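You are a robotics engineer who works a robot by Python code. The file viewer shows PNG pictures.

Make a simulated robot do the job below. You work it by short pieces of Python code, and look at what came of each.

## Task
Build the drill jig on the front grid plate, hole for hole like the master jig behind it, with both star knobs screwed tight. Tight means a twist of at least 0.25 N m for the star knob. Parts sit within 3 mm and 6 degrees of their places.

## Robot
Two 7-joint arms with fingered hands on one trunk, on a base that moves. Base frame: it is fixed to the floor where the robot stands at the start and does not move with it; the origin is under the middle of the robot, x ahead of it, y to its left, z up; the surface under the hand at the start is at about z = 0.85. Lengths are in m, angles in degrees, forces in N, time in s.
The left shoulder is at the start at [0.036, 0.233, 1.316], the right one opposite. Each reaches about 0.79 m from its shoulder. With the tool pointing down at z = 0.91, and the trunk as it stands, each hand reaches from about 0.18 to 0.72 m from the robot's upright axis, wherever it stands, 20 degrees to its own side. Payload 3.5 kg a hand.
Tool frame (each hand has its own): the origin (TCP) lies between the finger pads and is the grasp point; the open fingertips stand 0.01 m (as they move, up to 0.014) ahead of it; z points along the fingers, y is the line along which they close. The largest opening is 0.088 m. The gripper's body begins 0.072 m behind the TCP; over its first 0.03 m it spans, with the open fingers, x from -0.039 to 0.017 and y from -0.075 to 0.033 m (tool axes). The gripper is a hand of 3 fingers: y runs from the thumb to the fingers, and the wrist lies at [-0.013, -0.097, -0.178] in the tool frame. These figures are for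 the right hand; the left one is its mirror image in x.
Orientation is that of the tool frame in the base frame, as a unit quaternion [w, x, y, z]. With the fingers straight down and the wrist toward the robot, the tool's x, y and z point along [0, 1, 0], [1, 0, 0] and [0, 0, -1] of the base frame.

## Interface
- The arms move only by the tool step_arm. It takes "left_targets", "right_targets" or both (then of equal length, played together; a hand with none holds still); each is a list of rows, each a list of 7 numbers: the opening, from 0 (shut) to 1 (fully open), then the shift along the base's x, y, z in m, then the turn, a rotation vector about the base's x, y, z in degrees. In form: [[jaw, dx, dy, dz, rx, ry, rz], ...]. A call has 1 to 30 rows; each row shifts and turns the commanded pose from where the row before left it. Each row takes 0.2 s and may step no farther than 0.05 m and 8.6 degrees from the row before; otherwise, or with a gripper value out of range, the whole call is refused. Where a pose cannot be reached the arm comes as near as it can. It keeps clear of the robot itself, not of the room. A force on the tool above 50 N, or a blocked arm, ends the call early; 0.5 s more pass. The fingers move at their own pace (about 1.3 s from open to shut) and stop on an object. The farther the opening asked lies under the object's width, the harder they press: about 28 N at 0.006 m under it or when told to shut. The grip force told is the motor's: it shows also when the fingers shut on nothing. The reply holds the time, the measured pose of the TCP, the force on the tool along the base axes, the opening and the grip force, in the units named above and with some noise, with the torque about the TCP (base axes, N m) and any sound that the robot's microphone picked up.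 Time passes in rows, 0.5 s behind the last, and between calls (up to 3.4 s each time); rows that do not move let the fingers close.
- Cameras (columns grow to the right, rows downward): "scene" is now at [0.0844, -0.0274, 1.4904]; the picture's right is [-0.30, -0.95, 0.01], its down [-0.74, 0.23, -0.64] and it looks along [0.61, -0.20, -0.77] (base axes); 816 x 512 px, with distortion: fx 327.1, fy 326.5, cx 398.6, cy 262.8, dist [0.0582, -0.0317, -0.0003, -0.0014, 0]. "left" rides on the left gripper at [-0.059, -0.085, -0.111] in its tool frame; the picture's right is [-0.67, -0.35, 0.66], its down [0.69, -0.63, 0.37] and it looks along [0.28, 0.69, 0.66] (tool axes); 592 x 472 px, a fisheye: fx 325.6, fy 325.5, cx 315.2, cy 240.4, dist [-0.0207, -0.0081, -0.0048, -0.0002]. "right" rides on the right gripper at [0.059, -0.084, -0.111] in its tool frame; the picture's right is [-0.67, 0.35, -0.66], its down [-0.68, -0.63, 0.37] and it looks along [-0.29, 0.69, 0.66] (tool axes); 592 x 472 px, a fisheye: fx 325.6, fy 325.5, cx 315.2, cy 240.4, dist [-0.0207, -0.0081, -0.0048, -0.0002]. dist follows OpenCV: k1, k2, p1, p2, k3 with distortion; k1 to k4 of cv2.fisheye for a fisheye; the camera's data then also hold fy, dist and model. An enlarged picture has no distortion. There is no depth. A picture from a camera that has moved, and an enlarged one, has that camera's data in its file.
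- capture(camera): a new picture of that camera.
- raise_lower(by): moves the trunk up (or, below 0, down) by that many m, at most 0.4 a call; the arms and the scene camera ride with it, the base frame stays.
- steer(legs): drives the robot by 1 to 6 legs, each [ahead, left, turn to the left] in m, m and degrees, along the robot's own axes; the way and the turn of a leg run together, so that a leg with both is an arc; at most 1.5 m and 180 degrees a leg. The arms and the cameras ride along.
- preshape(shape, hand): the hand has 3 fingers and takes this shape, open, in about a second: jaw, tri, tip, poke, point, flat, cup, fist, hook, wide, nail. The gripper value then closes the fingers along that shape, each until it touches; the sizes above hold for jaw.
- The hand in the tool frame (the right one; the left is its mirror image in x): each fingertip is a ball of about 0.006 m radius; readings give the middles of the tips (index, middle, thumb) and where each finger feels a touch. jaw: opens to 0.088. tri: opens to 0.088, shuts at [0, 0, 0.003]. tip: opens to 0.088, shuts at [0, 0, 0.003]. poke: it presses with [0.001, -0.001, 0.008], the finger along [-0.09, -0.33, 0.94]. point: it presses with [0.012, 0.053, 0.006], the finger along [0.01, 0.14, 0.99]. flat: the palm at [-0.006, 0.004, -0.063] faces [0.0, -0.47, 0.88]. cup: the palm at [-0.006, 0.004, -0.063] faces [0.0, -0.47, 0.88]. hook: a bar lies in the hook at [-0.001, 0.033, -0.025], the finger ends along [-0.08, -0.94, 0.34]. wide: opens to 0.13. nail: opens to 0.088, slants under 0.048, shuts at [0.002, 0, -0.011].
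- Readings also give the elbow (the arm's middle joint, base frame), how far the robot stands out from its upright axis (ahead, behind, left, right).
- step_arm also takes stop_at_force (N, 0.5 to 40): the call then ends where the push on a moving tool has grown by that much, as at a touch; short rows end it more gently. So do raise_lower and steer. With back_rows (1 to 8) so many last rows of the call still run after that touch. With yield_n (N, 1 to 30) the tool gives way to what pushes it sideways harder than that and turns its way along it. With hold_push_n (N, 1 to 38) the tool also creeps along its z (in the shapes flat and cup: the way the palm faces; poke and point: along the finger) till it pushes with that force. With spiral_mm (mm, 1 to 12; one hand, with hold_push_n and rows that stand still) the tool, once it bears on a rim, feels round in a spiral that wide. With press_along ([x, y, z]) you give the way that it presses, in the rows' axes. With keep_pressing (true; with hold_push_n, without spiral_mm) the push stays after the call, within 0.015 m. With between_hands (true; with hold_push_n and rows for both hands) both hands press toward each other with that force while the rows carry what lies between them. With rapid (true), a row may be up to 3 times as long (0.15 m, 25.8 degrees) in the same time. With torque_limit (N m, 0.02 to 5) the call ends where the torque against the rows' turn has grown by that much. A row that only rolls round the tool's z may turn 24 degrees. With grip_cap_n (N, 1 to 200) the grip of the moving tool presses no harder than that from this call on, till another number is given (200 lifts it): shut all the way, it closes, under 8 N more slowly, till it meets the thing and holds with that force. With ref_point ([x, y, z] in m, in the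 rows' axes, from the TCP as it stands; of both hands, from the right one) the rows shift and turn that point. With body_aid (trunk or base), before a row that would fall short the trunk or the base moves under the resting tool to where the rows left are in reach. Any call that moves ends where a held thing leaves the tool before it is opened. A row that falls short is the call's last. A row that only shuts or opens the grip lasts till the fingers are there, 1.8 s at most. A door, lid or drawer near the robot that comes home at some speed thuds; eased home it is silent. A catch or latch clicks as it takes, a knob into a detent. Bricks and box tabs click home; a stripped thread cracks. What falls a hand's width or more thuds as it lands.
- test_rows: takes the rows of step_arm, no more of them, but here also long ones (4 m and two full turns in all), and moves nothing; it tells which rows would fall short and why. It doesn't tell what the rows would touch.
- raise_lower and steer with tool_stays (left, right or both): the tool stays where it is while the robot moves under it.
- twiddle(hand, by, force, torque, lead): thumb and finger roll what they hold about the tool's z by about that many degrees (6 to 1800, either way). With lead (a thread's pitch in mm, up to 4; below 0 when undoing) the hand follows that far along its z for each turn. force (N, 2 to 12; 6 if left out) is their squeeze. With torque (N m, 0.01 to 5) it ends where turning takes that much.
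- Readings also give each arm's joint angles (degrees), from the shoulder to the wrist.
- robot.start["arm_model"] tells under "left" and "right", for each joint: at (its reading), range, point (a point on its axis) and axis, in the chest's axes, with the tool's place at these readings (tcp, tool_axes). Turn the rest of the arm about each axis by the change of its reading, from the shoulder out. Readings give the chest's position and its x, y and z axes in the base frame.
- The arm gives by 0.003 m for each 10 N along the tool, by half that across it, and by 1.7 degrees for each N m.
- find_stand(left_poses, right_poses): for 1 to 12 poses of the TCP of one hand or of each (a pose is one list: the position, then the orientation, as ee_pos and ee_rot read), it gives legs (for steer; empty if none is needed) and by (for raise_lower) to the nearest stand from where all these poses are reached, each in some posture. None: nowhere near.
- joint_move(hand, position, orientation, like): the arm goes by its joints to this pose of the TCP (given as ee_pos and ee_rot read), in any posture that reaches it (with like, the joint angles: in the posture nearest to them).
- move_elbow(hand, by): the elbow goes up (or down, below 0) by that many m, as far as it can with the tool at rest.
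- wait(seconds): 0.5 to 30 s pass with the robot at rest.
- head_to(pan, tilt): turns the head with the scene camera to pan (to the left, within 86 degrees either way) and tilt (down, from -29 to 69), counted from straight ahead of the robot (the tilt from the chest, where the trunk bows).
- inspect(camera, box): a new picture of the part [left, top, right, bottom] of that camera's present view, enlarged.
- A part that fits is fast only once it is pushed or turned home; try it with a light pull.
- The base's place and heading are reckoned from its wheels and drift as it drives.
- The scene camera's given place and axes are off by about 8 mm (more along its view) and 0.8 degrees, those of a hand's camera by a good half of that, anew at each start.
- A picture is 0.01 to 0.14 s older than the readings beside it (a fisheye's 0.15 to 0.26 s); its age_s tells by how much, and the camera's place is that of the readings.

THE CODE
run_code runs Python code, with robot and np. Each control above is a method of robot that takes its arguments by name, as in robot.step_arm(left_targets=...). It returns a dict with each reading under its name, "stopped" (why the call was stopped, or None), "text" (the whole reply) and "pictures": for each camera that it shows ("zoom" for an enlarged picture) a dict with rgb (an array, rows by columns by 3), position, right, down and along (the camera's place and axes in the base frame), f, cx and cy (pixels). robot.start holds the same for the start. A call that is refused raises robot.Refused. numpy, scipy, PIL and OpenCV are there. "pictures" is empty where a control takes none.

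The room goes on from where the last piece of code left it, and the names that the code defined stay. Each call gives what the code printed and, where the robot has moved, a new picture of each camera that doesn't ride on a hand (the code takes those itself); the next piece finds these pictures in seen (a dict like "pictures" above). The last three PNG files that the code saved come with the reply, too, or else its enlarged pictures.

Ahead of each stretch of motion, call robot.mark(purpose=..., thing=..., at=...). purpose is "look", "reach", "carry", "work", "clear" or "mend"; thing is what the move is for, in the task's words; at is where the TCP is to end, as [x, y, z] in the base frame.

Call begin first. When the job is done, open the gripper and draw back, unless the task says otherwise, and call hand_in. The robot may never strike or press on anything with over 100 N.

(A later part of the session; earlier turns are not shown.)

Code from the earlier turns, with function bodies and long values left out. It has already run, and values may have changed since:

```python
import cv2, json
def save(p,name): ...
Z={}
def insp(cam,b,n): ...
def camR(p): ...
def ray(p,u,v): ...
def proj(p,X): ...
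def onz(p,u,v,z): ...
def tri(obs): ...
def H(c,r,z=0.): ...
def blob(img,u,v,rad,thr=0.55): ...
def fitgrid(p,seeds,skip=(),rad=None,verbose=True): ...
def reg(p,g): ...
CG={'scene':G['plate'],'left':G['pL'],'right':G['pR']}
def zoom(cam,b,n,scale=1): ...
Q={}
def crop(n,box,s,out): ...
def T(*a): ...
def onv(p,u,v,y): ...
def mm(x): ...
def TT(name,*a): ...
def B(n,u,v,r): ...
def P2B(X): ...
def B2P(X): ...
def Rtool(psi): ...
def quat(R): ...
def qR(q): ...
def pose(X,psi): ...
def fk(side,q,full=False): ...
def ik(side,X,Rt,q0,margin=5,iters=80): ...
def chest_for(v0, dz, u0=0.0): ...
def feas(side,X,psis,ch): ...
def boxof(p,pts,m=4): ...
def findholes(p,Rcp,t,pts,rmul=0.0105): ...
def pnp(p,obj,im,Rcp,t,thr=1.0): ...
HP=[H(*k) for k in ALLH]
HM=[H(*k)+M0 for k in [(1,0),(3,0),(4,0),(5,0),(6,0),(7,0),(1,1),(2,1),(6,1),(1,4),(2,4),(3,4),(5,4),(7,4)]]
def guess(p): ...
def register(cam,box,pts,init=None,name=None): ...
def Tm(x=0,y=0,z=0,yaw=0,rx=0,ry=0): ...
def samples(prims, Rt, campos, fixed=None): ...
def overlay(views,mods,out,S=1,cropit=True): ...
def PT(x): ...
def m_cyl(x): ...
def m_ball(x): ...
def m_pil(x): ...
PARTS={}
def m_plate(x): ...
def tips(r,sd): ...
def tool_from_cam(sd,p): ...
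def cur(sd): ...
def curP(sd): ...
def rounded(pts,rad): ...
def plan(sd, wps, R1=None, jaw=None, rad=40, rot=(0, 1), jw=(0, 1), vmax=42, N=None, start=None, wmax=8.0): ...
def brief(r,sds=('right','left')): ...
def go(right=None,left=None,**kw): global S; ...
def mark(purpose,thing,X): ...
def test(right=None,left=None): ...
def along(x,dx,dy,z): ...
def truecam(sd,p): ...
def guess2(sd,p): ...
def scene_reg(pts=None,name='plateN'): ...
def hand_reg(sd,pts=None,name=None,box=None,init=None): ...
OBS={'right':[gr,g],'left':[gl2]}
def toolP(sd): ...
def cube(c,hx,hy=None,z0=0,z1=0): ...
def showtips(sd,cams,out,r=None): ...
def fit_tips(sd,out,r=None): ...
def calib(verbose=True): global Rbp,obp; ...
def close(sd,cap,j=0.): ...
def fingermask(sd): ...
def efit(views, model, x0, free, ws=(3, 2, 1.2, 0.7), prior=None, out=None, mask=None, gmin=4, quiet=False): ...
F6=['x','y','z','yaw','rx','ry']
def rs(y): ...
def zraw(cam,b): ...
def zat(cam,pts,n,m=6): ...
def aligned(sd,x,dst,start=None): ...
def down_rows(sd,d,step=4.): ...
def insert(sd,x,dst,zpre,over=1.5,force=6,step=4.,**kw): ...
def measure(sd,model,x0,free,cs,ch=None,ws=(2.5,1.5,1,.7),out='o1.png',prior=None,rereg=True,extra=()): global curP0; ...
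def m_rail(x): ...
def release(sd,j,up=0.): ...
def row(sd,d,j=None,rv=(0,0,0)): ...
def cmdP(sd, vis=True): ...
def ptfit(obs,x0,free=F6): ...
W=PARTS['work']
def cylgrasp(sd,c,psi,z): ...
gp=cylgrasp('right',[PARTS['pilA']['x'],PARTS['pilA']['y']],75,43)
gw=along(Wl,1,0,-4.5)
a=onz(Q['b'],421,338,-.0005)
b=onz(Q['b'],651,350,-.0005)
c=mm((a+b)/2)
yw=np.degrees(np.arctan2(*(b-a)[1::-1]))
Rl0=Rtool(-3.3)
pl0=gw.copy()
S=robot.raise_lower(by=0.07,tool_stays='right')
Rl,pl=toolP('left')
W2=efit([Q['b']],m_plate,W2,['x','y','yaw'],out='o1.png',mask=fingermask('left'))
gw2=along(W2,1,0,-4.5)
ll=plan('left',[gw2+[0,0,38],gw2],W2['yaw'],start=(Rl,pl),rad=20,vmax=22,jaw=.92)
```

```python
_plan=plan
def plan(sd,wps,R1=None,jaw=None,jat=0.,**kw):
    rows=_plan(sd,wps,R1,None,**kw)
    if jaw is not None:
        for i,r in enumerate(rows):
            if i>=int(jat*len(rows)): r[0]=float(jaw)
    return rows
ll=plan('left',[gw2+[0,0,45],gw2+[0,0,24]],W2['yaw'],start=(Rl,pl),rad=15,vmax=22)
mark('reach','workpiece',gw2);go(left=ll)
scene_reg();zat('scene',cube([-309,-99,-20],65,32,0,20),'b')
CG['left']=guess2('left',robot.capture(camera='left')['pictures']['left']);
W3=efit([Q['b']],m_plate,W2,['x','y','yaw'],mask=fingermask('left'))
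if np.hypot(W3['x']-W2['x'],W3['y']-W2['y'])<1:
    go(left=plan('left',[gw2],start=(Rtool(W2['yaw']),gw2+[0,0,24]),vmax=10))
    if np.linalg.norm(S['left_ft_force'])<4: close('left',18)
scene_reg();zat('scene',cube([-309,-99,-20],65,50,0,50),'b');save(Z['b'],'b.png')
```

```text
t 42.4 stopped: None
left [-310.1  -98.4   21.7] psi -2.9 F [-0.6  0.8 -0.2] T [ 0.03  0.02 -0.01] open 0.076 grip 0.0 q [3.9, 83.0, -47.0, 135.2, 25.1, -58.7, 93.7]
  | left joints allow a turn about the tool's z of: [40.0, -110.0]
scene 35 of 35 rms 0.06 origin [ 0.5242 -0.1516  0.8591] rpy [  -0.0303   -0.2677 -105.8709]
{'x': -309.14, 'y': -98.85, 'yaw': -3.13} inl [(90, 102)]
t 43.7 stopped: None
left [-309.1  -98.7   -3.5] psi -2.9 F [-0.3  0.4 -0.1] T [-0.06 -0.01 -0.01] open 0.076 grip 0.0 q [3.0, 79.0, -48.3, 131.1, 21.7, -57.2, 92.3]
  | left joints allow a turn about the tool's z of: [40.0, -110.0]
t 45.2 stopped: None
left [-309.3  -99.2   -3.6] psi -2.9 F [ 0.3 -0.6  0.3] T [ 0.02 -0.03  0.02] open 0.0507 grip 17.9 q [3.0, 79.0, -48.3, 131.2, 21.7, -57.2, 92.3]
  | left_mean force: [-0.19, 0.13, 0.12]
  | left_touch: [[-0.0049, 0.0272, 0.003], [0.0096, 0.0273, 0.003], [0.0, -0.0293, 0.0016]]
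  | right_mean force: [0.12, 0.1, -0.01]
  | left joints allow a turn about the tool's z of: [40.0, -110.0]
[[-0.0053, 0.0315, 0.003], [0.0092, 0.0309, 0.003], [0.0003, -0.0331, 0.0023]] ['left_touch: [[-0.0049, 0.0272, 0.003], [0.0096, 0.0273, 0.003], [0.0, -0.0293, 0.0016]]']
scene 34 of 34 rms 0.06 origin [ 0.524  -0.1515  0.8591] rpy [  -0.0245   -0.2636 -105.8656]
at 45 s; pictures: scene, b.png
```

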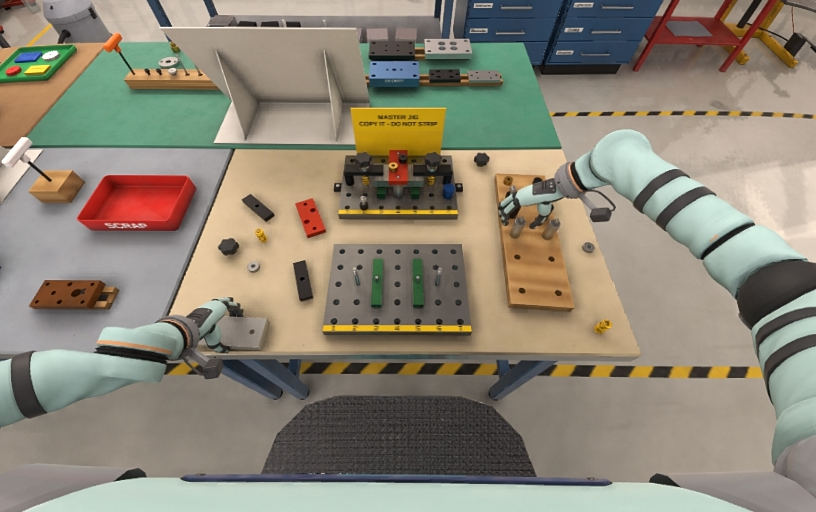

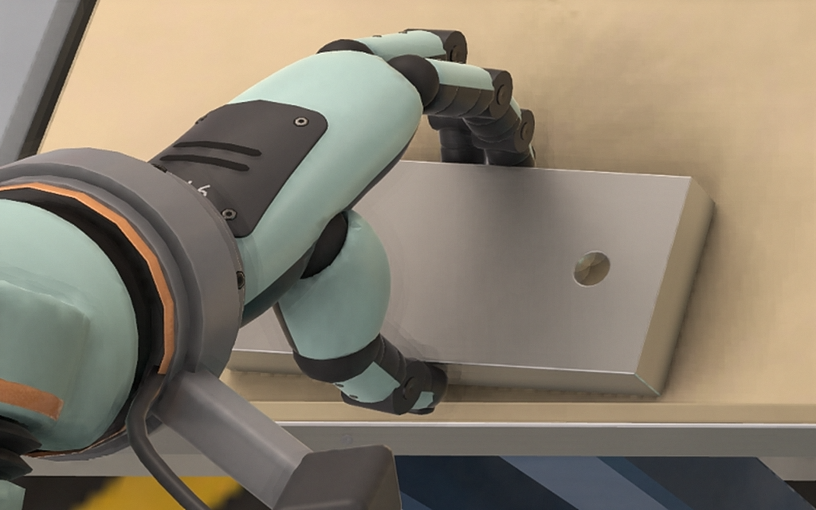

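```python
R0,p0=Rtool(W2['yaw']),gw2+[0,0,.5]
ll=plan('left',[p0+[0,8,60],[-190,-25,105],[1,0,105],[1,0,52]],0,start=(R0,p0),rad=45,rot=(.1,.7),vmax=36);print(len(ll))
if test(left=ll):
    mark('carry','workpiece',[1,0,31]);go(left=ll+[row('left',[0,0,0])]*2);print(S['left_fingertips'])
    scene_reg();hand_reg('left');hand_reg('right');print(toolP('left')[1],curP('left')[1])
    cs=cube([0,0,35],62,30,0,20)
    zat('scene',cs,'b');zat('left',cs,'a');zat('right',cs,'c')
    for k in 'abc':save(Z[k],k+'.png')
```

```text
17
t 50.0 stopped: None
left [-2.8 -0.3 52. ] psi 0.1 F [ 0.  -0.4 -3.2] T [-0.04 -0.02 -0.02] open 0.0471 grip 18.4 q [46.4, 23.3, -65.8, 111.4, 52.6, -117.4, 120.2]
  | left_mean force: [-0.35, -0.05, -3.29]
  | left_touch: [[-0.0058, 0.0279, 0.0037], [0.0093, 0.0281, 0.0039], [-0.0008, -0.0282, 0.0034]]
  | right_mean force: [0.01, 0.03, 0.01]
  | left joints allow a turn about the tool's z of: [320.0, -40.0]
[[-0.0049, 0.0308, 0.0039], [0.0091, 0.0302, 0.0041], [0.0005, -0.0326, 0.0033]]
scene 24 of 25 rms 0.12 origin [ 0.5242 -0.1516  0.8589] rpy [  -0.0059   -0.3234 -105.87  ]
left 10 of 10 rms 0.27 origin [ 0.5122 -0.1468  0.873 ] rpy [  -0.0257    0.5157 -105.2065]
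right 17 of 17 rms 0.14 origin [ 0.5168 -0.1555  0.8668] rpy [   0.0558   -0.7105 -105.3208]
[ 0.7172 -0.6197 52.9561] [-0.7518 -0.5831 52.0213]
at 50 s; pictures: scene, a.png, b.png, c.png
```

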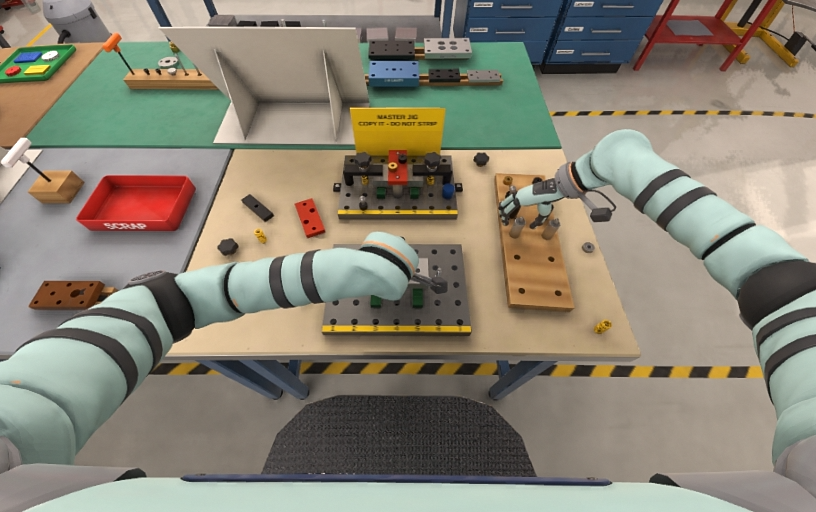

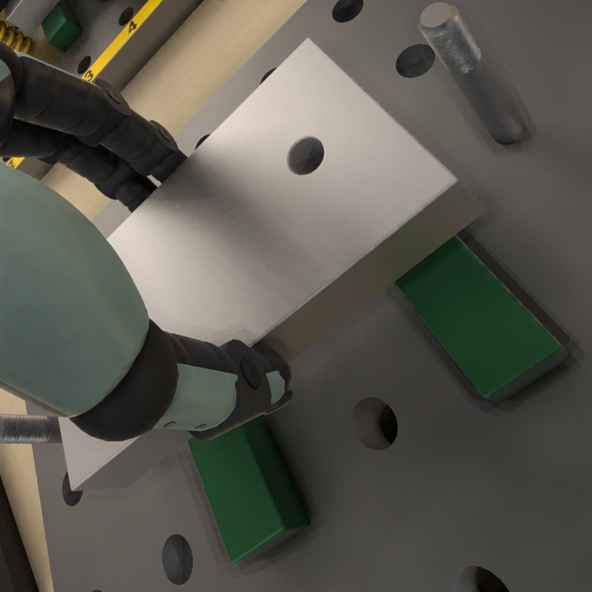

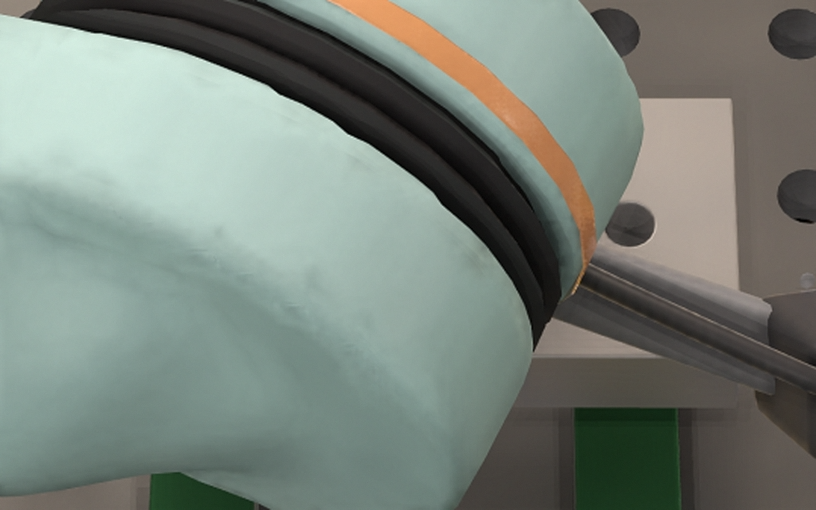

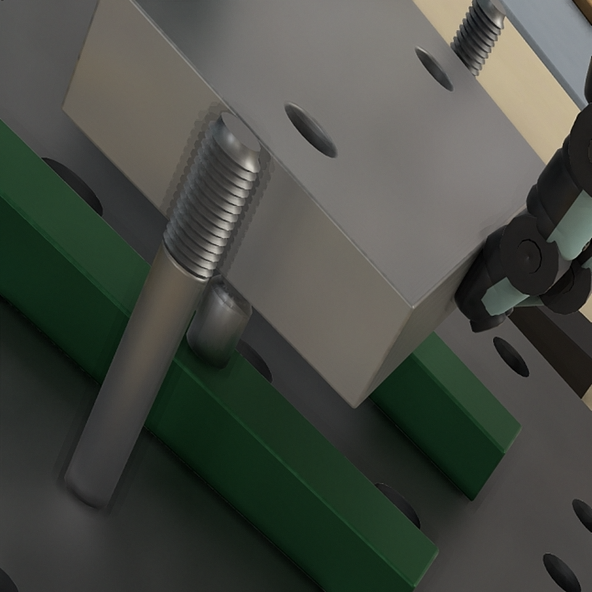

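```python
def armmask(v,P,uv):
    # also drop points on teal arm pixels
    im=v['rgb'].astype(int);h,w=im.shape[:2];teal=((im[...,1]-im[...,0]>14)&(im[...,2]-im[...,0]>8)&(im[...,1]>70)&(abs(im[...,1]-im[...,2])<22)).astype(np.uint8)
    teal=cv2.dilate(cv2.morphologyEx(teal,cv2.MORPH_OPEN,np.ones((5,5))),np.ones((15,15)))
    return teal[np.clip(uv[:,1].astype(int),0,h-1),np.clip(uv[:,0].astype(int),0,w-1)]==0
def both(sd):
    f=fingermask(sd);return lambda v,P,uv:f(v,P,uv)&armmask(v,P,uv)
WK=dict(hx=59.8,hy=27.85,h=19.8,r1=4.6,holes=[(-40,0,'r1'),(40,0,'r1')])
zat('right',cube([0,0,35],65,34,-8,26),'c')
x=efit([Q['a'],Q['c'],Q['b']],m_plate,dict(WK,x=0,y=-1,z=35,yaw=0,rx=0,ry=0),F6,ws=(4,2.5,1.5,1,.7),mask=both('left'),out='o1.png')
xa=efit([Q['a'],Q['c']],m_plate,x,F6,ws=(1.5,1,.7),mask=both('left'))
```

```text
{'x': 0.01, 'y': 0.77, 'z': 35.66, 'yaw': -0.37, 'rx': -0.26, 'ry': -0.81} inl [(17, 76), (101, 122), (53, 55)]
{'x': -0.27, 'y': 0.91, 'z': 35.63, 'yaw': -0.09, 'rx': -0.45, 'ry': -0.84} inl [(67, 77), (72, 122)]
at 50 s; pictures: o1.png
```

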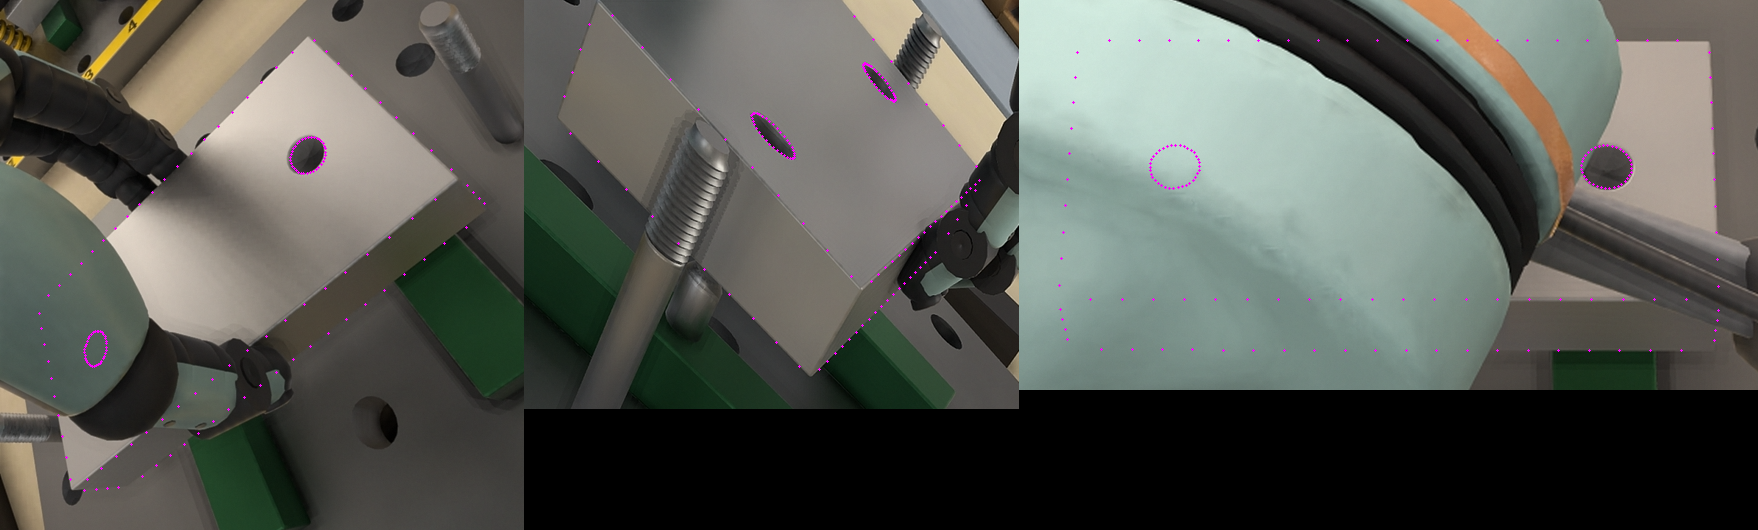

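```python
curP0=curP('left')[1]
insert('left',dict(x=-.15,y=.85,z=35.65,yaw=-.2,rx=-.35,ry=-.8),dict(x=-.15,y=.2,z=15,yaw=0),30,over=1.5,force=8)
scene_reg();hand_reg('left');hand_reg('right')
cs=cube([0,0,15],64,32,-4,24)
vs=[zat('left',cs,'a'),zat('right',cs,'c'),zat('scene',cs,'b')]
x=efit(vs,m_plate,dict(WK,x=0,y=0,z=15,yaw=0,rx=0,ry=0),F6,ws=(2.5,1.5,1,.7),mask=both('left'),out='o1.png')
```

```text
t 51.7 stopped: None
left [-2.1  0.4 31.1] psi 0.1 F [ 0.1  0.8 -0.2] T [-0.06  0.04 -0.04] open 0.048 grip 18.0 q [45.5, 22.9, -68.2, 108.8, 48.5, -114.0, 119.2]
  | left_touch: [[-0.0052, 0.027, 0.004], [0.0084, 0.0273, 0.0031], [0.0002, -0.0285, 0.0031]]
  | left joints allow a turn about the tool's z of: [80.0, -50.0]
expected TCP at seat [-0.5048 -1.3348 31.3482]
scene 24 of 24 rms 0.08 origin [ 0.5242 -0.1515  0.8589] rpy [  -0.0229   -0.2839 -105.8732]
left 11 of 11 rms 0.21 origin [ 0.512  -0.1471  0.8724] rpy [  -0.3641    0.2444 -105.2685]
right 15 of 15 rms 0.11 origin [ 0.5165 -0.1554  0.8668] rpy [   0.0804   -0.7079 -105.3308]
{'x': -1.16, 'y': 0.17, 'z': 15.08, 'yaw': 0.0, 'rx': -0.08, 'ry': -0.07} inl [(66, 78), (116, 142), (37, 47)]
at 52 s; pictures: scene, o1.png
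```

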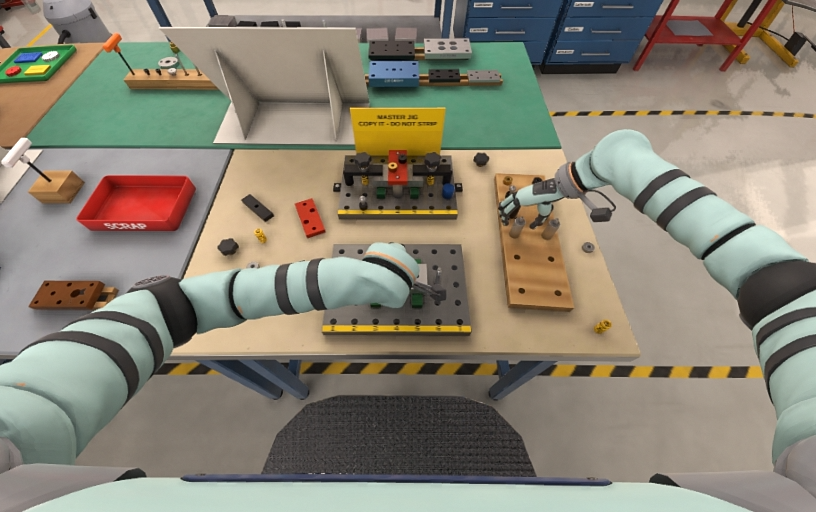

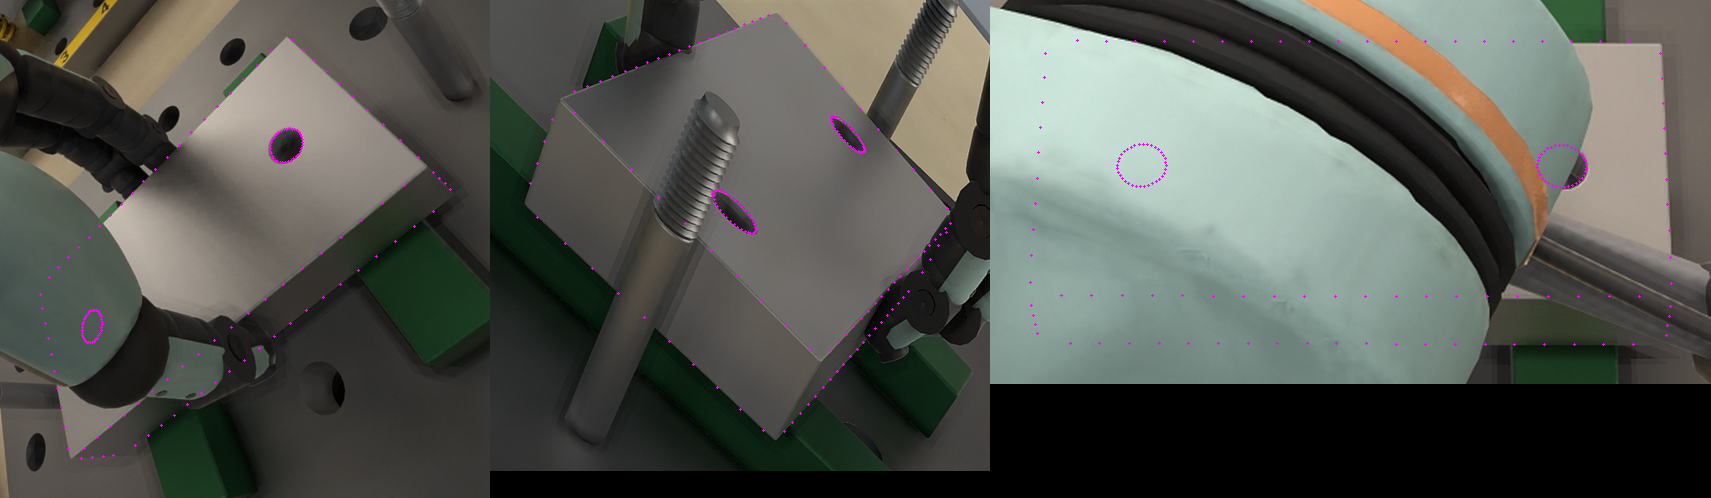

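```python
OBS['left'].append(CG['left'])
Rr,pr=toolP('right');print(pr,gp)
vs=[zat('right',cube([258,127,0],14,14,0,58),'a'),zat('scene',cube([258,127,0],14,14,0,58),'b')]
def m_pil(x): return [('circ',0,0,0,10.9,'near'),('circ',0,0,45,10.6,'far'),('side',0,0,0,45,10.95),('side',0,0,46,55.5,3.9),('circ',0,0,57,2.9,'far')],PT(x)
xp=efit(vs,m_pil,dict(x=258,y=127,z=0),['x','y','z'],mask=both('right'),out='o1.png')
gp=cylgrasp('right',[xp['x'],xp['y']],75,43);print(gp-pr)
```

```text
[257.5653 125.818   41.9899] [257.6111 125.865   43.    ]
{'x': 258.23, 'y': 126.35, 'z': 0.44} inl [(71, 81), (61, 83)]
[ 0.3324 -0.7254  1.0101]
at 52 s; pictures: o1.png
```

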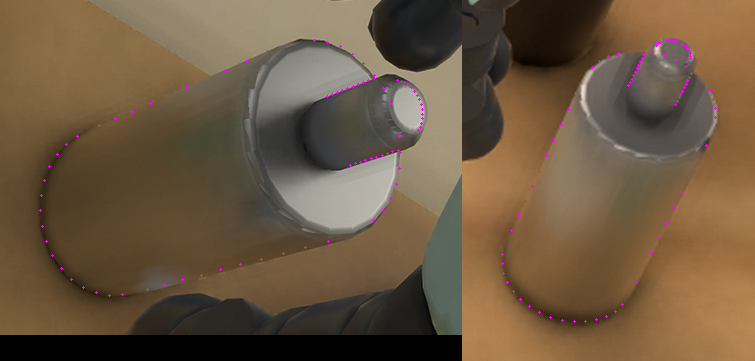

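```python
mark('clear','workpiece',[0,0,90])
go([row('right',[0,0,0],0)],[row('left',[0,0,0],.8)],grip_cap_n=11);print(S['right_fingertips'])
hand_reg('left');Rl,pl=toolP('left')
RD=PARTS['red'];gred=along(RD,0,0,-9)-Rtool(RD['yaw']-90)[:,0]*1.0
off=pr-np.array([xp['x'],xp['y'],0])
tgt=np.array([0,42,38])+off
rr=plan('right',[pr+[0,0,68],tgt+[0,0,28],tgt],80,start=(Rr,pr),rad=40,rot=(.2,.8),vmax=36)
ll=plan('left',[pl+[0,0,70],gred+[0,0,110],gred+[0,0,35]],RD['yaw']-90,start=(Rl,pl),rad=40,rot=(.2,.9),vmax=40)
print(len(rr),len(ll))
n=max(len(ll),len(rr)+3)
ll=plan('left',[pl+[0,0,70],gred+[0,0,110],gred+[0,0,35]],RD['yaw']-90,start=(Rl,pl),rad=40,rot=(.2,.9),N=n-1)+[row('left',[0,0,0])]
rr=plan('right',[pr+[0,0,68],tgt+[0,0,28],tgt],80,start=(Rr,pr),rad=40,rot=(.2,.8),N=n-1)+[row('right',[0,0,0])]
if test(rr,ll) and S['right_opening']>.012:
    mark('carry','pillar',[0,40,42]);go(rr,ll);print(S['right_fingertips'])
    x=measure('right',m_pil,dict(x=0,y=42,z=38,rx=0,ry=0),['x','y','z','rx','ry'],cube([0,42,38],16,16,-14,58),ws=(4,2.5,1.5,1,.7))
    save(Z['a'],'a.png')
```

```text
t 54.9 stopped: None
right [257.9 125.7  41.6] psi 75.2 F [-0.4  0.1  1.6] T [-0.    0.04  0.  ] open 0.015 grip 8.7 q [45.3, 48.6, -43.0, 69.3, 118.0, -75.8, -42.4]
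left [-2.6  0.4 31.2] psi 0.1 F [ 0.4 -0.1  1. ] T [ 0.04 -0.03  0.01] open 0.0715 grip 0.1 q [45.5, 23.0, -68.1, 108.8, 48.6, -113.9, 119.1]
  | left_mean force: [0.09, -0.18, -0.4]
  | right_mean force: [0.01, 0.36, 0.19]
  | right_touch: [[0.0033, 0.0087, 0.003], [-0.0069, 0.0089, 0.0031], [-0.0008, -0.0112, 0.0017]]
  | left joints allow a turn about the tool's z of: [80.0, -50.0]
  | right joints allow a turn about the tool's z of: [200.0, -50.0]
[[0.0049, 0.0139, 0.0047], [-0.01, 0.0127, 0.003], [-0.0001, -0.0157, 0.0025]]
left 12 of 12 rms 0.18 origin [ 0.5124 -0.147   0.8723] rpy [  -0.3259    0.2258 -105.2674]
14 19
t 59.8 stopped: None
right [-2.9 42.4 80.5] psi 80.1 F [-0.3  0.  -1.6] T [-0.04  0.02  0.  ] open 0.0146 grip 10.6 q [55.4, 32.4, -58.2, 93.9, 91.2, -68.3, 0.3]
left [-208.   183.9   23.2] psi -65.8 F [-0.3  0.2  0.4] T [-0.02 -0.01  0.  ] open 0.0715 grip 0.2 q [53.0, 37.3, -45.8, 52.0, 112.2, -69.0, -40.5]
  | right_touch: [[0.0032, 0.0092, 0.0022], [-0.0063, 0.008, 0.0027], [0.0, -0.0121, 0.0016]]
  | left joints allow a turn about the tool's z of: [20.0, -160.0]
  | right joints allow a turn about the tool's z of: [120.0, -230.0]
[[0.0044, 0.0117, 0.0021], [-0.0097, 0.012, 0.0029], [0.0006, -0.0154, 0.0027]]
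scene 27 of 27 rms 0.05 origin [ 0.5241 -0.1516  0.8591] rpy [  -0.0005   -0.2933 -105.88  ]
right 17 of 19 rms 0.08 origin [ 0.5196 -0.1576  0.8697] rpy [   0.3076   -0.4961 -105.3597]
{'x': -0.59, 'y': 41.79, 'z': 40.52, 'rx': 0.67, 'ry': -0.14} inl [(61, 72), (67, 75)]
at 60 s; pictures: scene, o1.png, a.png
```

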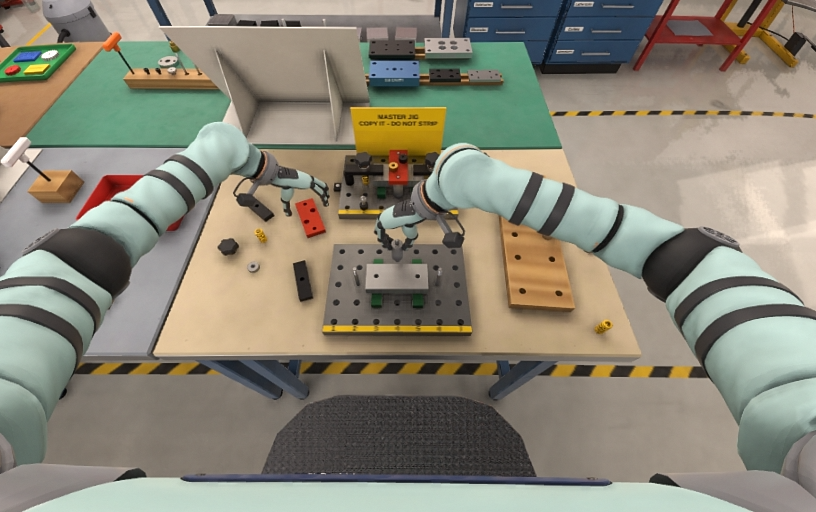

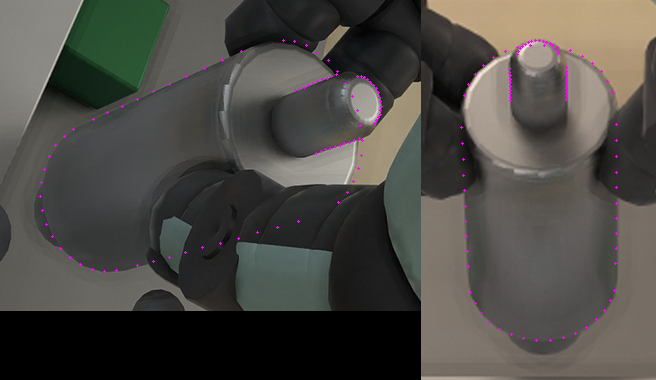

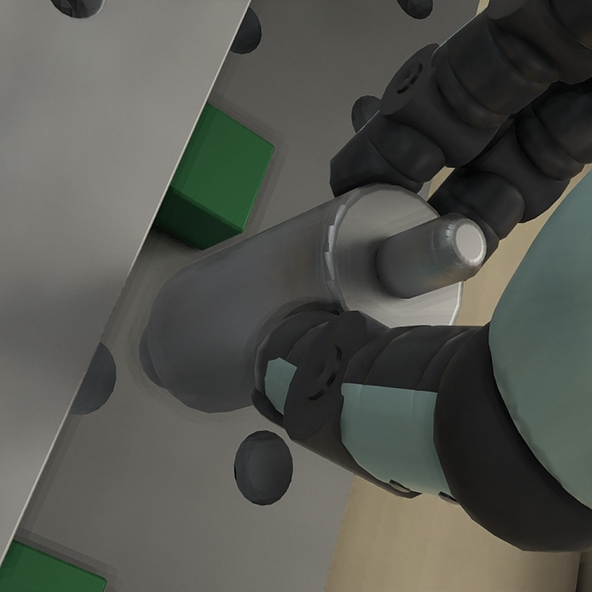

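```python
OBS['right'].append(CG['right'])
insert('right',x,dict(x=0,y=40.2,z=0,yaw=0),36,over=2,force=5,step=5)
def m_pil2(x): return [('circ',0,0,45,10.6,'far'),('side',0,0,25,45,10.95),('side',0,0,46,55.5,3.9),('circ',0,0,57,2.9,'far')],PT(x)
x=measure('right',m_pil2,dict(x=0,y=40,z=0,rx=0,ry=0),['x','y','z'],cube([0,40,0],16,16,20,58),ws=(2.5,1.5,1,.7))
```

```text
t 62.5 stopped: stopped in row 10 (right hand): the force on the tool changed by as much as was asked; the commanded pose now lies on the row's line, as far along as the tool got
right [-1.1 38.7 43. ] psi 80.0 F [ 0.1 -0.3 -0.2] T [-0.02  0.05 -0.02] open 0.0146 grip 11.6 q [52.0, 30.5, -59.2, 90.0, 89.0, -65.2, -4.6]
  | right_touch: [[0.0043, 0.0089, 0.0031], [-0.007, 0.0086, 0.003], [-0.0002, -0.0124, 0.0023]]
  | right joints allow a turn about the tool's z of: [120.0, -110.0]
  | stopped in row 10 (right hand): the force on the tool changed by as much as was asked; the commanded pose now lies on the row's line, as far along as the tool got
expected TCP at seat [-1.3629 41.6946 39.9018]
scene 27 of 27 rms 0.06 origin [ 0.524  -0.1516  0.8591] rpy [  -0.0311   -0.275  -105.8771]
right 17 of 17 rms 0.15 origin [ 0.5184 -0.1559  0.8705] rpy [   0.3698   -0.5309 -105.322 ]
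{'x': 1.24, 'y': 40.69, 'z': 1.68} inl [(41, 57), (37, 48)]
at 62 s; pictures: scene, o1.png
```

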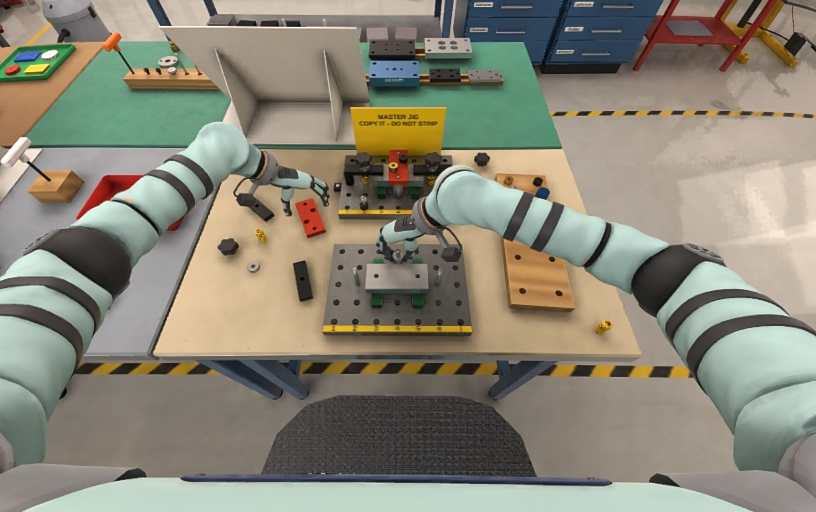

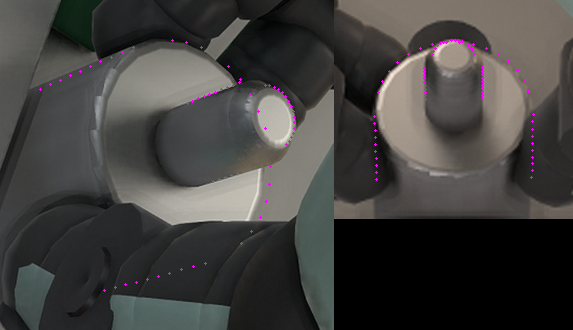

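```python
def press(sd,f=5,n=2): return go(**{sd:[row(sd,[0,0,0])]*n},hold_push_n=f)
mark('work','pillar',[0,40,41]);press('right')
x=measure('right',m_pil2,dict(x=0,y=40,z=0,rx=0,ry=0),['x','y','z'],cube([0,40,0],16,16,20,58),ws=(2.5,1.5,1,.7));print(toolP('right')[1])
```

```text
t 63.0 stopped: None
right [-1.2 38.6 42.6] psi 80.0 F [-1.8 -1.3  2.6] T [-0.02  0.01 -0.01] open 0.0146 grip 11.2 q [51.9, 30.4, -59.2, 89.9, 88.9, -65.0, -4.7]
  | left_mean force: [-0.15, 0.26, -0.03]
  | right_mean force: [-0.01, 1.31, 0.97]
  | right_touch: [[0.0049, 0.0085, 0.0026], [-0.0066, 0.0082, 0.0037], [0.0004, -0.0126, 0.0017]]
  | right joints allow a turn about the tool's z of: [120.0, -100.0]
scene 25 of 25 rms 0.1 origin [ 0.5241 -0.1516  0.8591] rpy [  -0.0085   -0.2843 -105.8776]
right 17 of 17 rms 0.16 origin [ 0.5184 -0.1556  0.8701] rpy [   0.3251   -0.4609 -105.3196]
{'x': 1.17, 'y': 40.81, 'z': 1.26} inl [(42, 57), (39, 48)]
[-0.3245 39.4018 42.3346]
at 63 s; pictures: scene, o1.png
```

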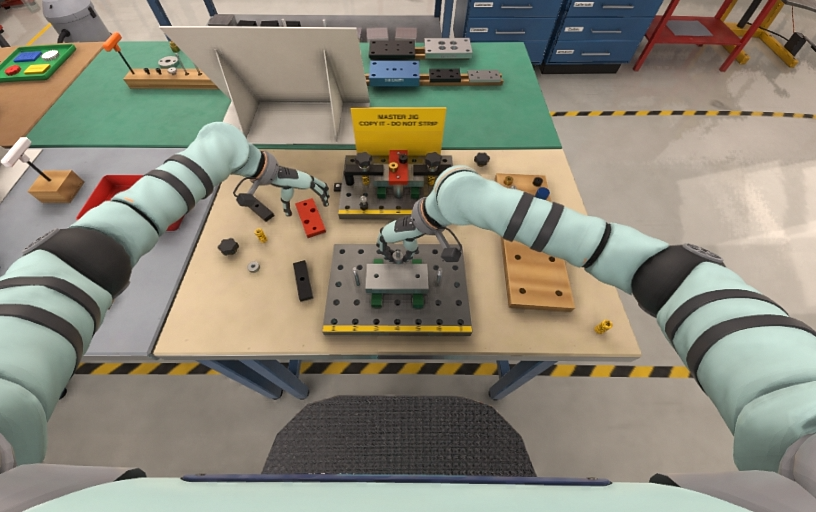

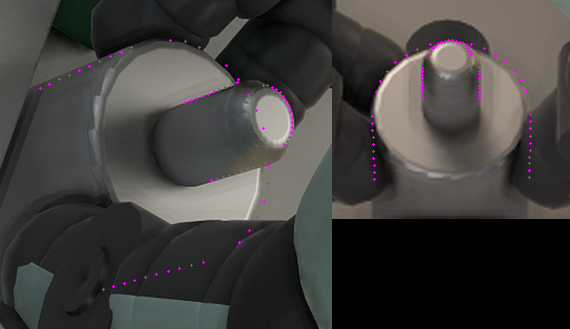

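```python
def pick_cyl(sd,name,thing,model,x0,psi,z,via,jaw,cap,cs,rot=(.15,.8),start=None,vmax=40,other=None,rad=40):
    # fly to the part, look from 22 mm above the grasp, come down, close
    g=cylgrasp(sd,[x0['x'],x0['y']],psi,z)
    rows=plan(sd,via+[g+[0,0,58],g+[0,0,22]],psi,start=start or cmdP(sd),rad=rad,rot=rot,jaw=jaw,jat=.25,vmax=vmax)
    if not test(**{sd:rows}): return None
    mark('reach',thing,g);go(**{sd:rows})
    scene_reg();hand_reg(sd,pts=HP+HM)
    vs=[zat(sd,cs,'a'),zat('scene',cs,'b')]
    x=efit(vs,model,x0,['x','y'],mask=both(sd),out='o1.png')
    return x
mark('clear','pillar',[0,40,90]);release('right',.45)
hand_reg('right');R0,p0=cmdP('right')
x0=dict(x=327.8,y=121.8,z=.3)
xp=pick_cyl('right','pilB','pillar',m_pil,x0,72,42,[p0+[0,0,58]],.45,11,cube([328,122,0],14,14,0,58),start=(R0,p0))
print(toolP('right')[1])
x=efit([zat('scene',cube([0,40,0],16,16,20,58),'c')],m_pil2,dict(x=0,y=40,z=0),['x','z'],out='o2.png')
```

```text
t 65.2 stopped: None
right [-0.6 38.6 43.1] psi 80.0 F [ 0.6  0.9 -0.5] T [-0.05 -0.04 -0.03] open 0.0384 grip 0.0 q [52.0, 30.5, -59.2, 90.1, 88.9, -65.2, -4.5]
  | left_mean force: [0.01, -0.1, 0.12]
  | right_mean force: [-0.03, 0.2, 0.23]
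  | right joints allow a turn about the tool's z of: [120.0, -110.0]
right 15 of 15 rms 0.18 origin [ 0.5185 -0.1556  0.8704] rpy [   0.4138   -0.4351 -105.342 ]
t 68.6 stopped: None
right [327.2 120.9  60.2] psi 72.2 F [-0.6  0.9 -0.1] T [ 0.    0.   -0.02] open 0.0386 grip 0.0 q [43.4, 55.8, -40.2, 67.4, 125.3, -79.5, -46.3]
  | right joints allow a turn about the tool's z of: [210.0, -50.0]
scene 31 of 31 rms 0.06 origin [ 0.5242 -0.1516  0.859 ] rpy [  -0.0255   -0.2678 -105.8667]
right 25 of 25 rms 0.06 origin [ 0.5179 -0.1553  0.8658] rpy [   0.0441   -0.7685 -105.3604]
{'x': 328.09, 'y': 121.51} inl [(73, 78), (56, 86)]
[329.0364 119.2481  60.3918]
{'x': 0.48, 'z': 1.74} inl [(59, 70)]
at 69 s; pictures: scene, o1.png, o2.png
```

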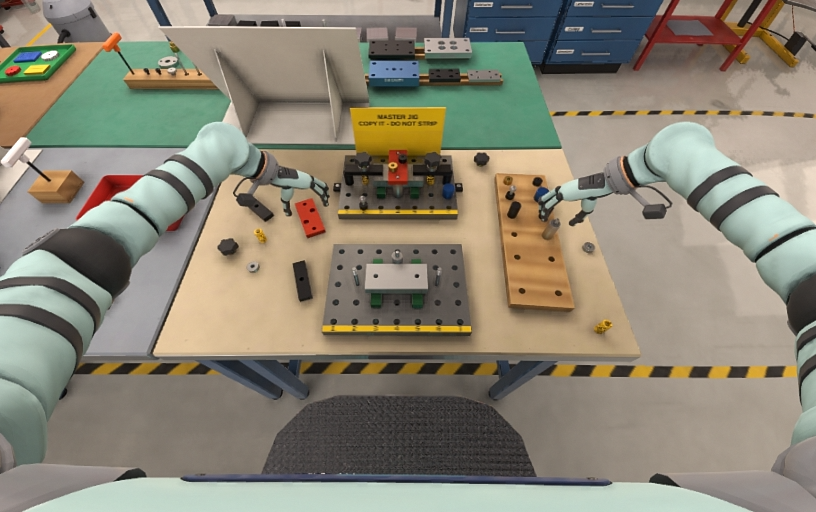

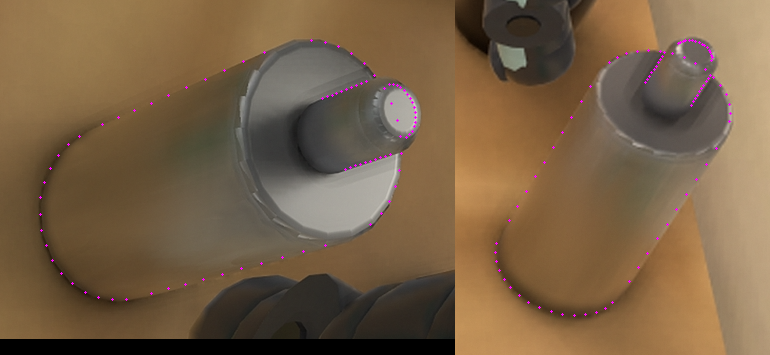

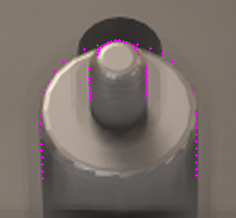

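```python
def m_pil3(x): return [('circ',0,0,0,10.9,'near'),('circ',0,0,x['h'],10.2,'all'),('side',0,0,0,43,10.95),('side',0,0,47,55,3.9),('circ',0,0,x['hp'],2.6,'all')],PT(x)
y=efit([Q['a'],Q['b']],m_pil3,dict(xp,h=45,hp=57),['x','y','z','h','hp'],ws=(1.5,1,.7),mask=both('right'),out='o2.png')
PIL=dict(h=y['h'],hp=y['hp'])
y2=efit([Q['c']],lambda x:([p for p in m_pil3(x)[0][1:] if p[0]=='circ'],PT(x)),dict(PIL,x=0,y=40,z=0),['x','z'],ws=(1.5,1,.7),out='o3.png')
def grab(sd,g,cap,j=0.):
    go(**{sd:plan(sd,[g],start=toolP(sd),vmax=9)})
    if np.linalg.norm(S[sd+'_ft_force'])>4: print('unexpected force');return False
    close(sd,cap,j);return S[sd+'_opening']>.008
def carry(sd,thing,g,xy0,dst,zh,via,psi,rot=(.2,.8),vmax=36,rad=40,zlift=60):
    # g: grasp TCP, xy0: part origin at the grasp, dst: part origin at its seat, zh: hover height above the seat
    hand_reg(sd,pts=HP+HM);R0,p0=toolP(sd);R1=Rtool(psi);off=R1@R0.T@(p0-np.array(xy0,float));tgt=np.array(dst,float)+[0,0,zh]+off
    rows=plan(sd,[p0+[0,0,zlift]]+[np.array(v,float) if len(v)==3 else np.r_[tgt[:2],v[0]] for v in via]+[tgt],psi,start=(R0,p0),rad=rad,rot=rot,vmax=vmax)+[row(sd,[0,0,0])]
    if not test(**{sd:rows}): return False
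    mark('carry',thing,tgt-[0,0,zh]);go(**{sd:rows});print(S[sd+'_fingertips']);return True
g=cylgrasp('right',[xp['x'],xp['y']],72,42.5)
if grab('right',g,11) and carry('right','pillar',g,[xp['x'],xp['y'],0],[0,-42,0],38,[[130,-25,125],[115]],100,zlift=75):
    x=measure('right',m_pil3,dict(PIL,x=0,y=-42,z=38,rx=0,ry=0),['x','y','z','rx','ry'],cube([0,-42,38],16,16,-14,58),ws=(4,2.5,1.5,1,.7))
```

```text
{'x': 328.09, 'y': 121.51, 'z': 0.02, 'h': 45.53, 'hp': 58.51} inl [(91, 117), (81, 123)]
{'x': 0.06, 'z': 0.6} inl [(52, 67)]
t 69.6 stopped: None
right [327.6 121.5  45. ] psi 72.2 F [ 0.4 -0.1 -0.2] T [ 0.02 -0.01  0.02] open 0.0386 grip 0.0 q [42.9, 53.7, -40.2, 64.7, 124.2, -78.6, -48.6]
  | right joints allow a turn about the tool's z of: [200.0, -40.0]
t 71.1 stopped: None
right [327.3 121.9  45.2] psi 72.2 F [-0.1  0.7 -0.2] T [-0.01 -0.03  0.  ] open 0.0147 grip 8.3 q [43.0, 53.7, -40.2, 64.7, 124.2, -78.6, -48.5]
  | left_mean force: [0.08, 0.04, -0.02]
  | right_mean force: [0.05, 0.2, 0.47]
  | right_touch: [[0.0028, 0.0085, 0.0033], [-0.0069, 0.007, 0.004], [0.0005, -0.0124, 0.0031]]
  | right joints allow a turn about the tool's z of: [200.0, -40.0]
[[0.0054, 0.0134, 0.0042], [-0.0086, 0.0108, 0.0027], [0.0008, -0.0179, 0.0027]] ['right_touch: [[0.0028, 0.0085, 0.0033], [-0.0069, 0.007, 0.004], [0.0005, -0.0124, 0.0031]]']
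right 18 of 18 rms 0.07 origin [ 0.5172 -0.1549  0.8654] rpy [   0.1584   -0.7125 -105.3681]
t 75.2 stopped: None
right [ -0.5 -43.2  81.3] psi 99.6 F [ 0.1 -0.2 -1. ] T [-0.01 -0.    0.02] open 0.0138 grip 11.2 q [52.0, 34.8, -59.9, 106.0, 98.6, -74.2, -9.6]
  | right_touch: [[0.0028, 0.0098, 0.003], [-0.008, 0.0085, 0.0032], [-0.0009, -0.0113, 0.0023]]
  | right joints allow a turn about the tool's z of: [120.0, -230.0]
[[0.0046, 0.0119, 0.0031], [-0.0092, 0.0105, 0.0025], [-0.0016, -0.0147, 0.0023]]
scene 23 of 23 rms 0.06 origin [ 0.5241 -0.1516  0.859 ] rpy [  -0.0222   -0.2654 -105.8698]
right 10 of 10 rms 0.15 origin [ 0.5208 -0.1569  0.8694] rpy [   0.564    -0.2024 -105.3077]
{'x': 0.62, 'y': -40.66, 'z': 38.73, 'rx': 1.78, 'ry': -0.87} inl [(66, 97), (51, 92)]
at 75 s; pictures: scene, o2.png, o3.png, o1.png
```

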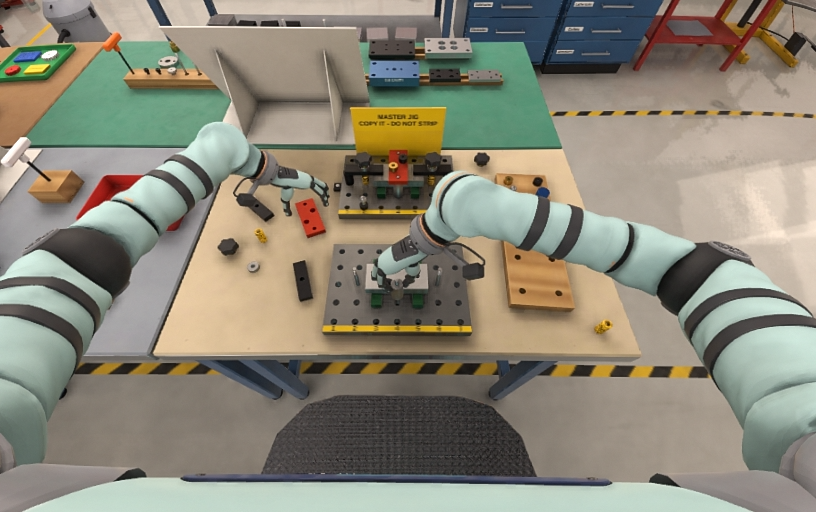

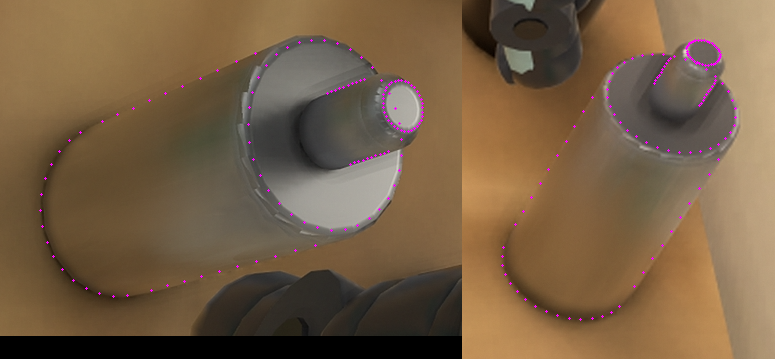

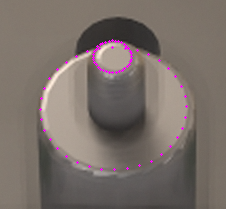

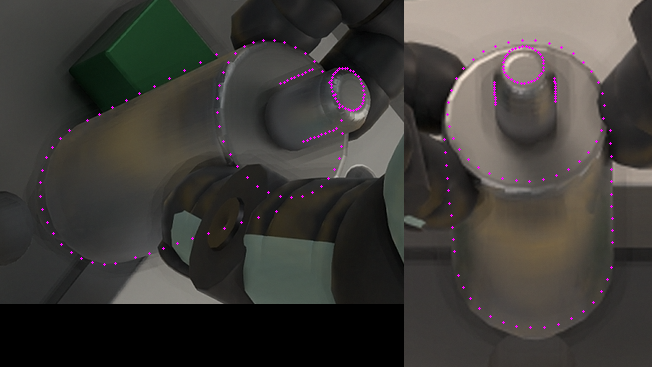

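```python
print(toolP('right')[1])
PIL=dict(h=45.5,hp=58.5)
for z0 in(35,36.5):
    x=efit([Q['a'],Q['b']],m_pil3,dict(PIL,x=.5,y=-41.5,z=z0,rx=0,ry=0),['x','y','z','rx','ry'],ws=(2,1.5,1,.7),mask=both('right'),out='o1.png')
```

```text
[ -1.0005 -42.3039  82.5767]
{'x': 0.71, 'y': -40.67, 'z': 35.74, 'rx': 1.19, 'ry': -1.03} inl [(36, 79), (75, 97)]
{'x': 0.71, 'y': -40.76, 'z': 38.67, 'rx': 1.68, 'ry': -0.98} inl [(59, 90), (56, 94)]
at 75 s; pictures: o1.png
```

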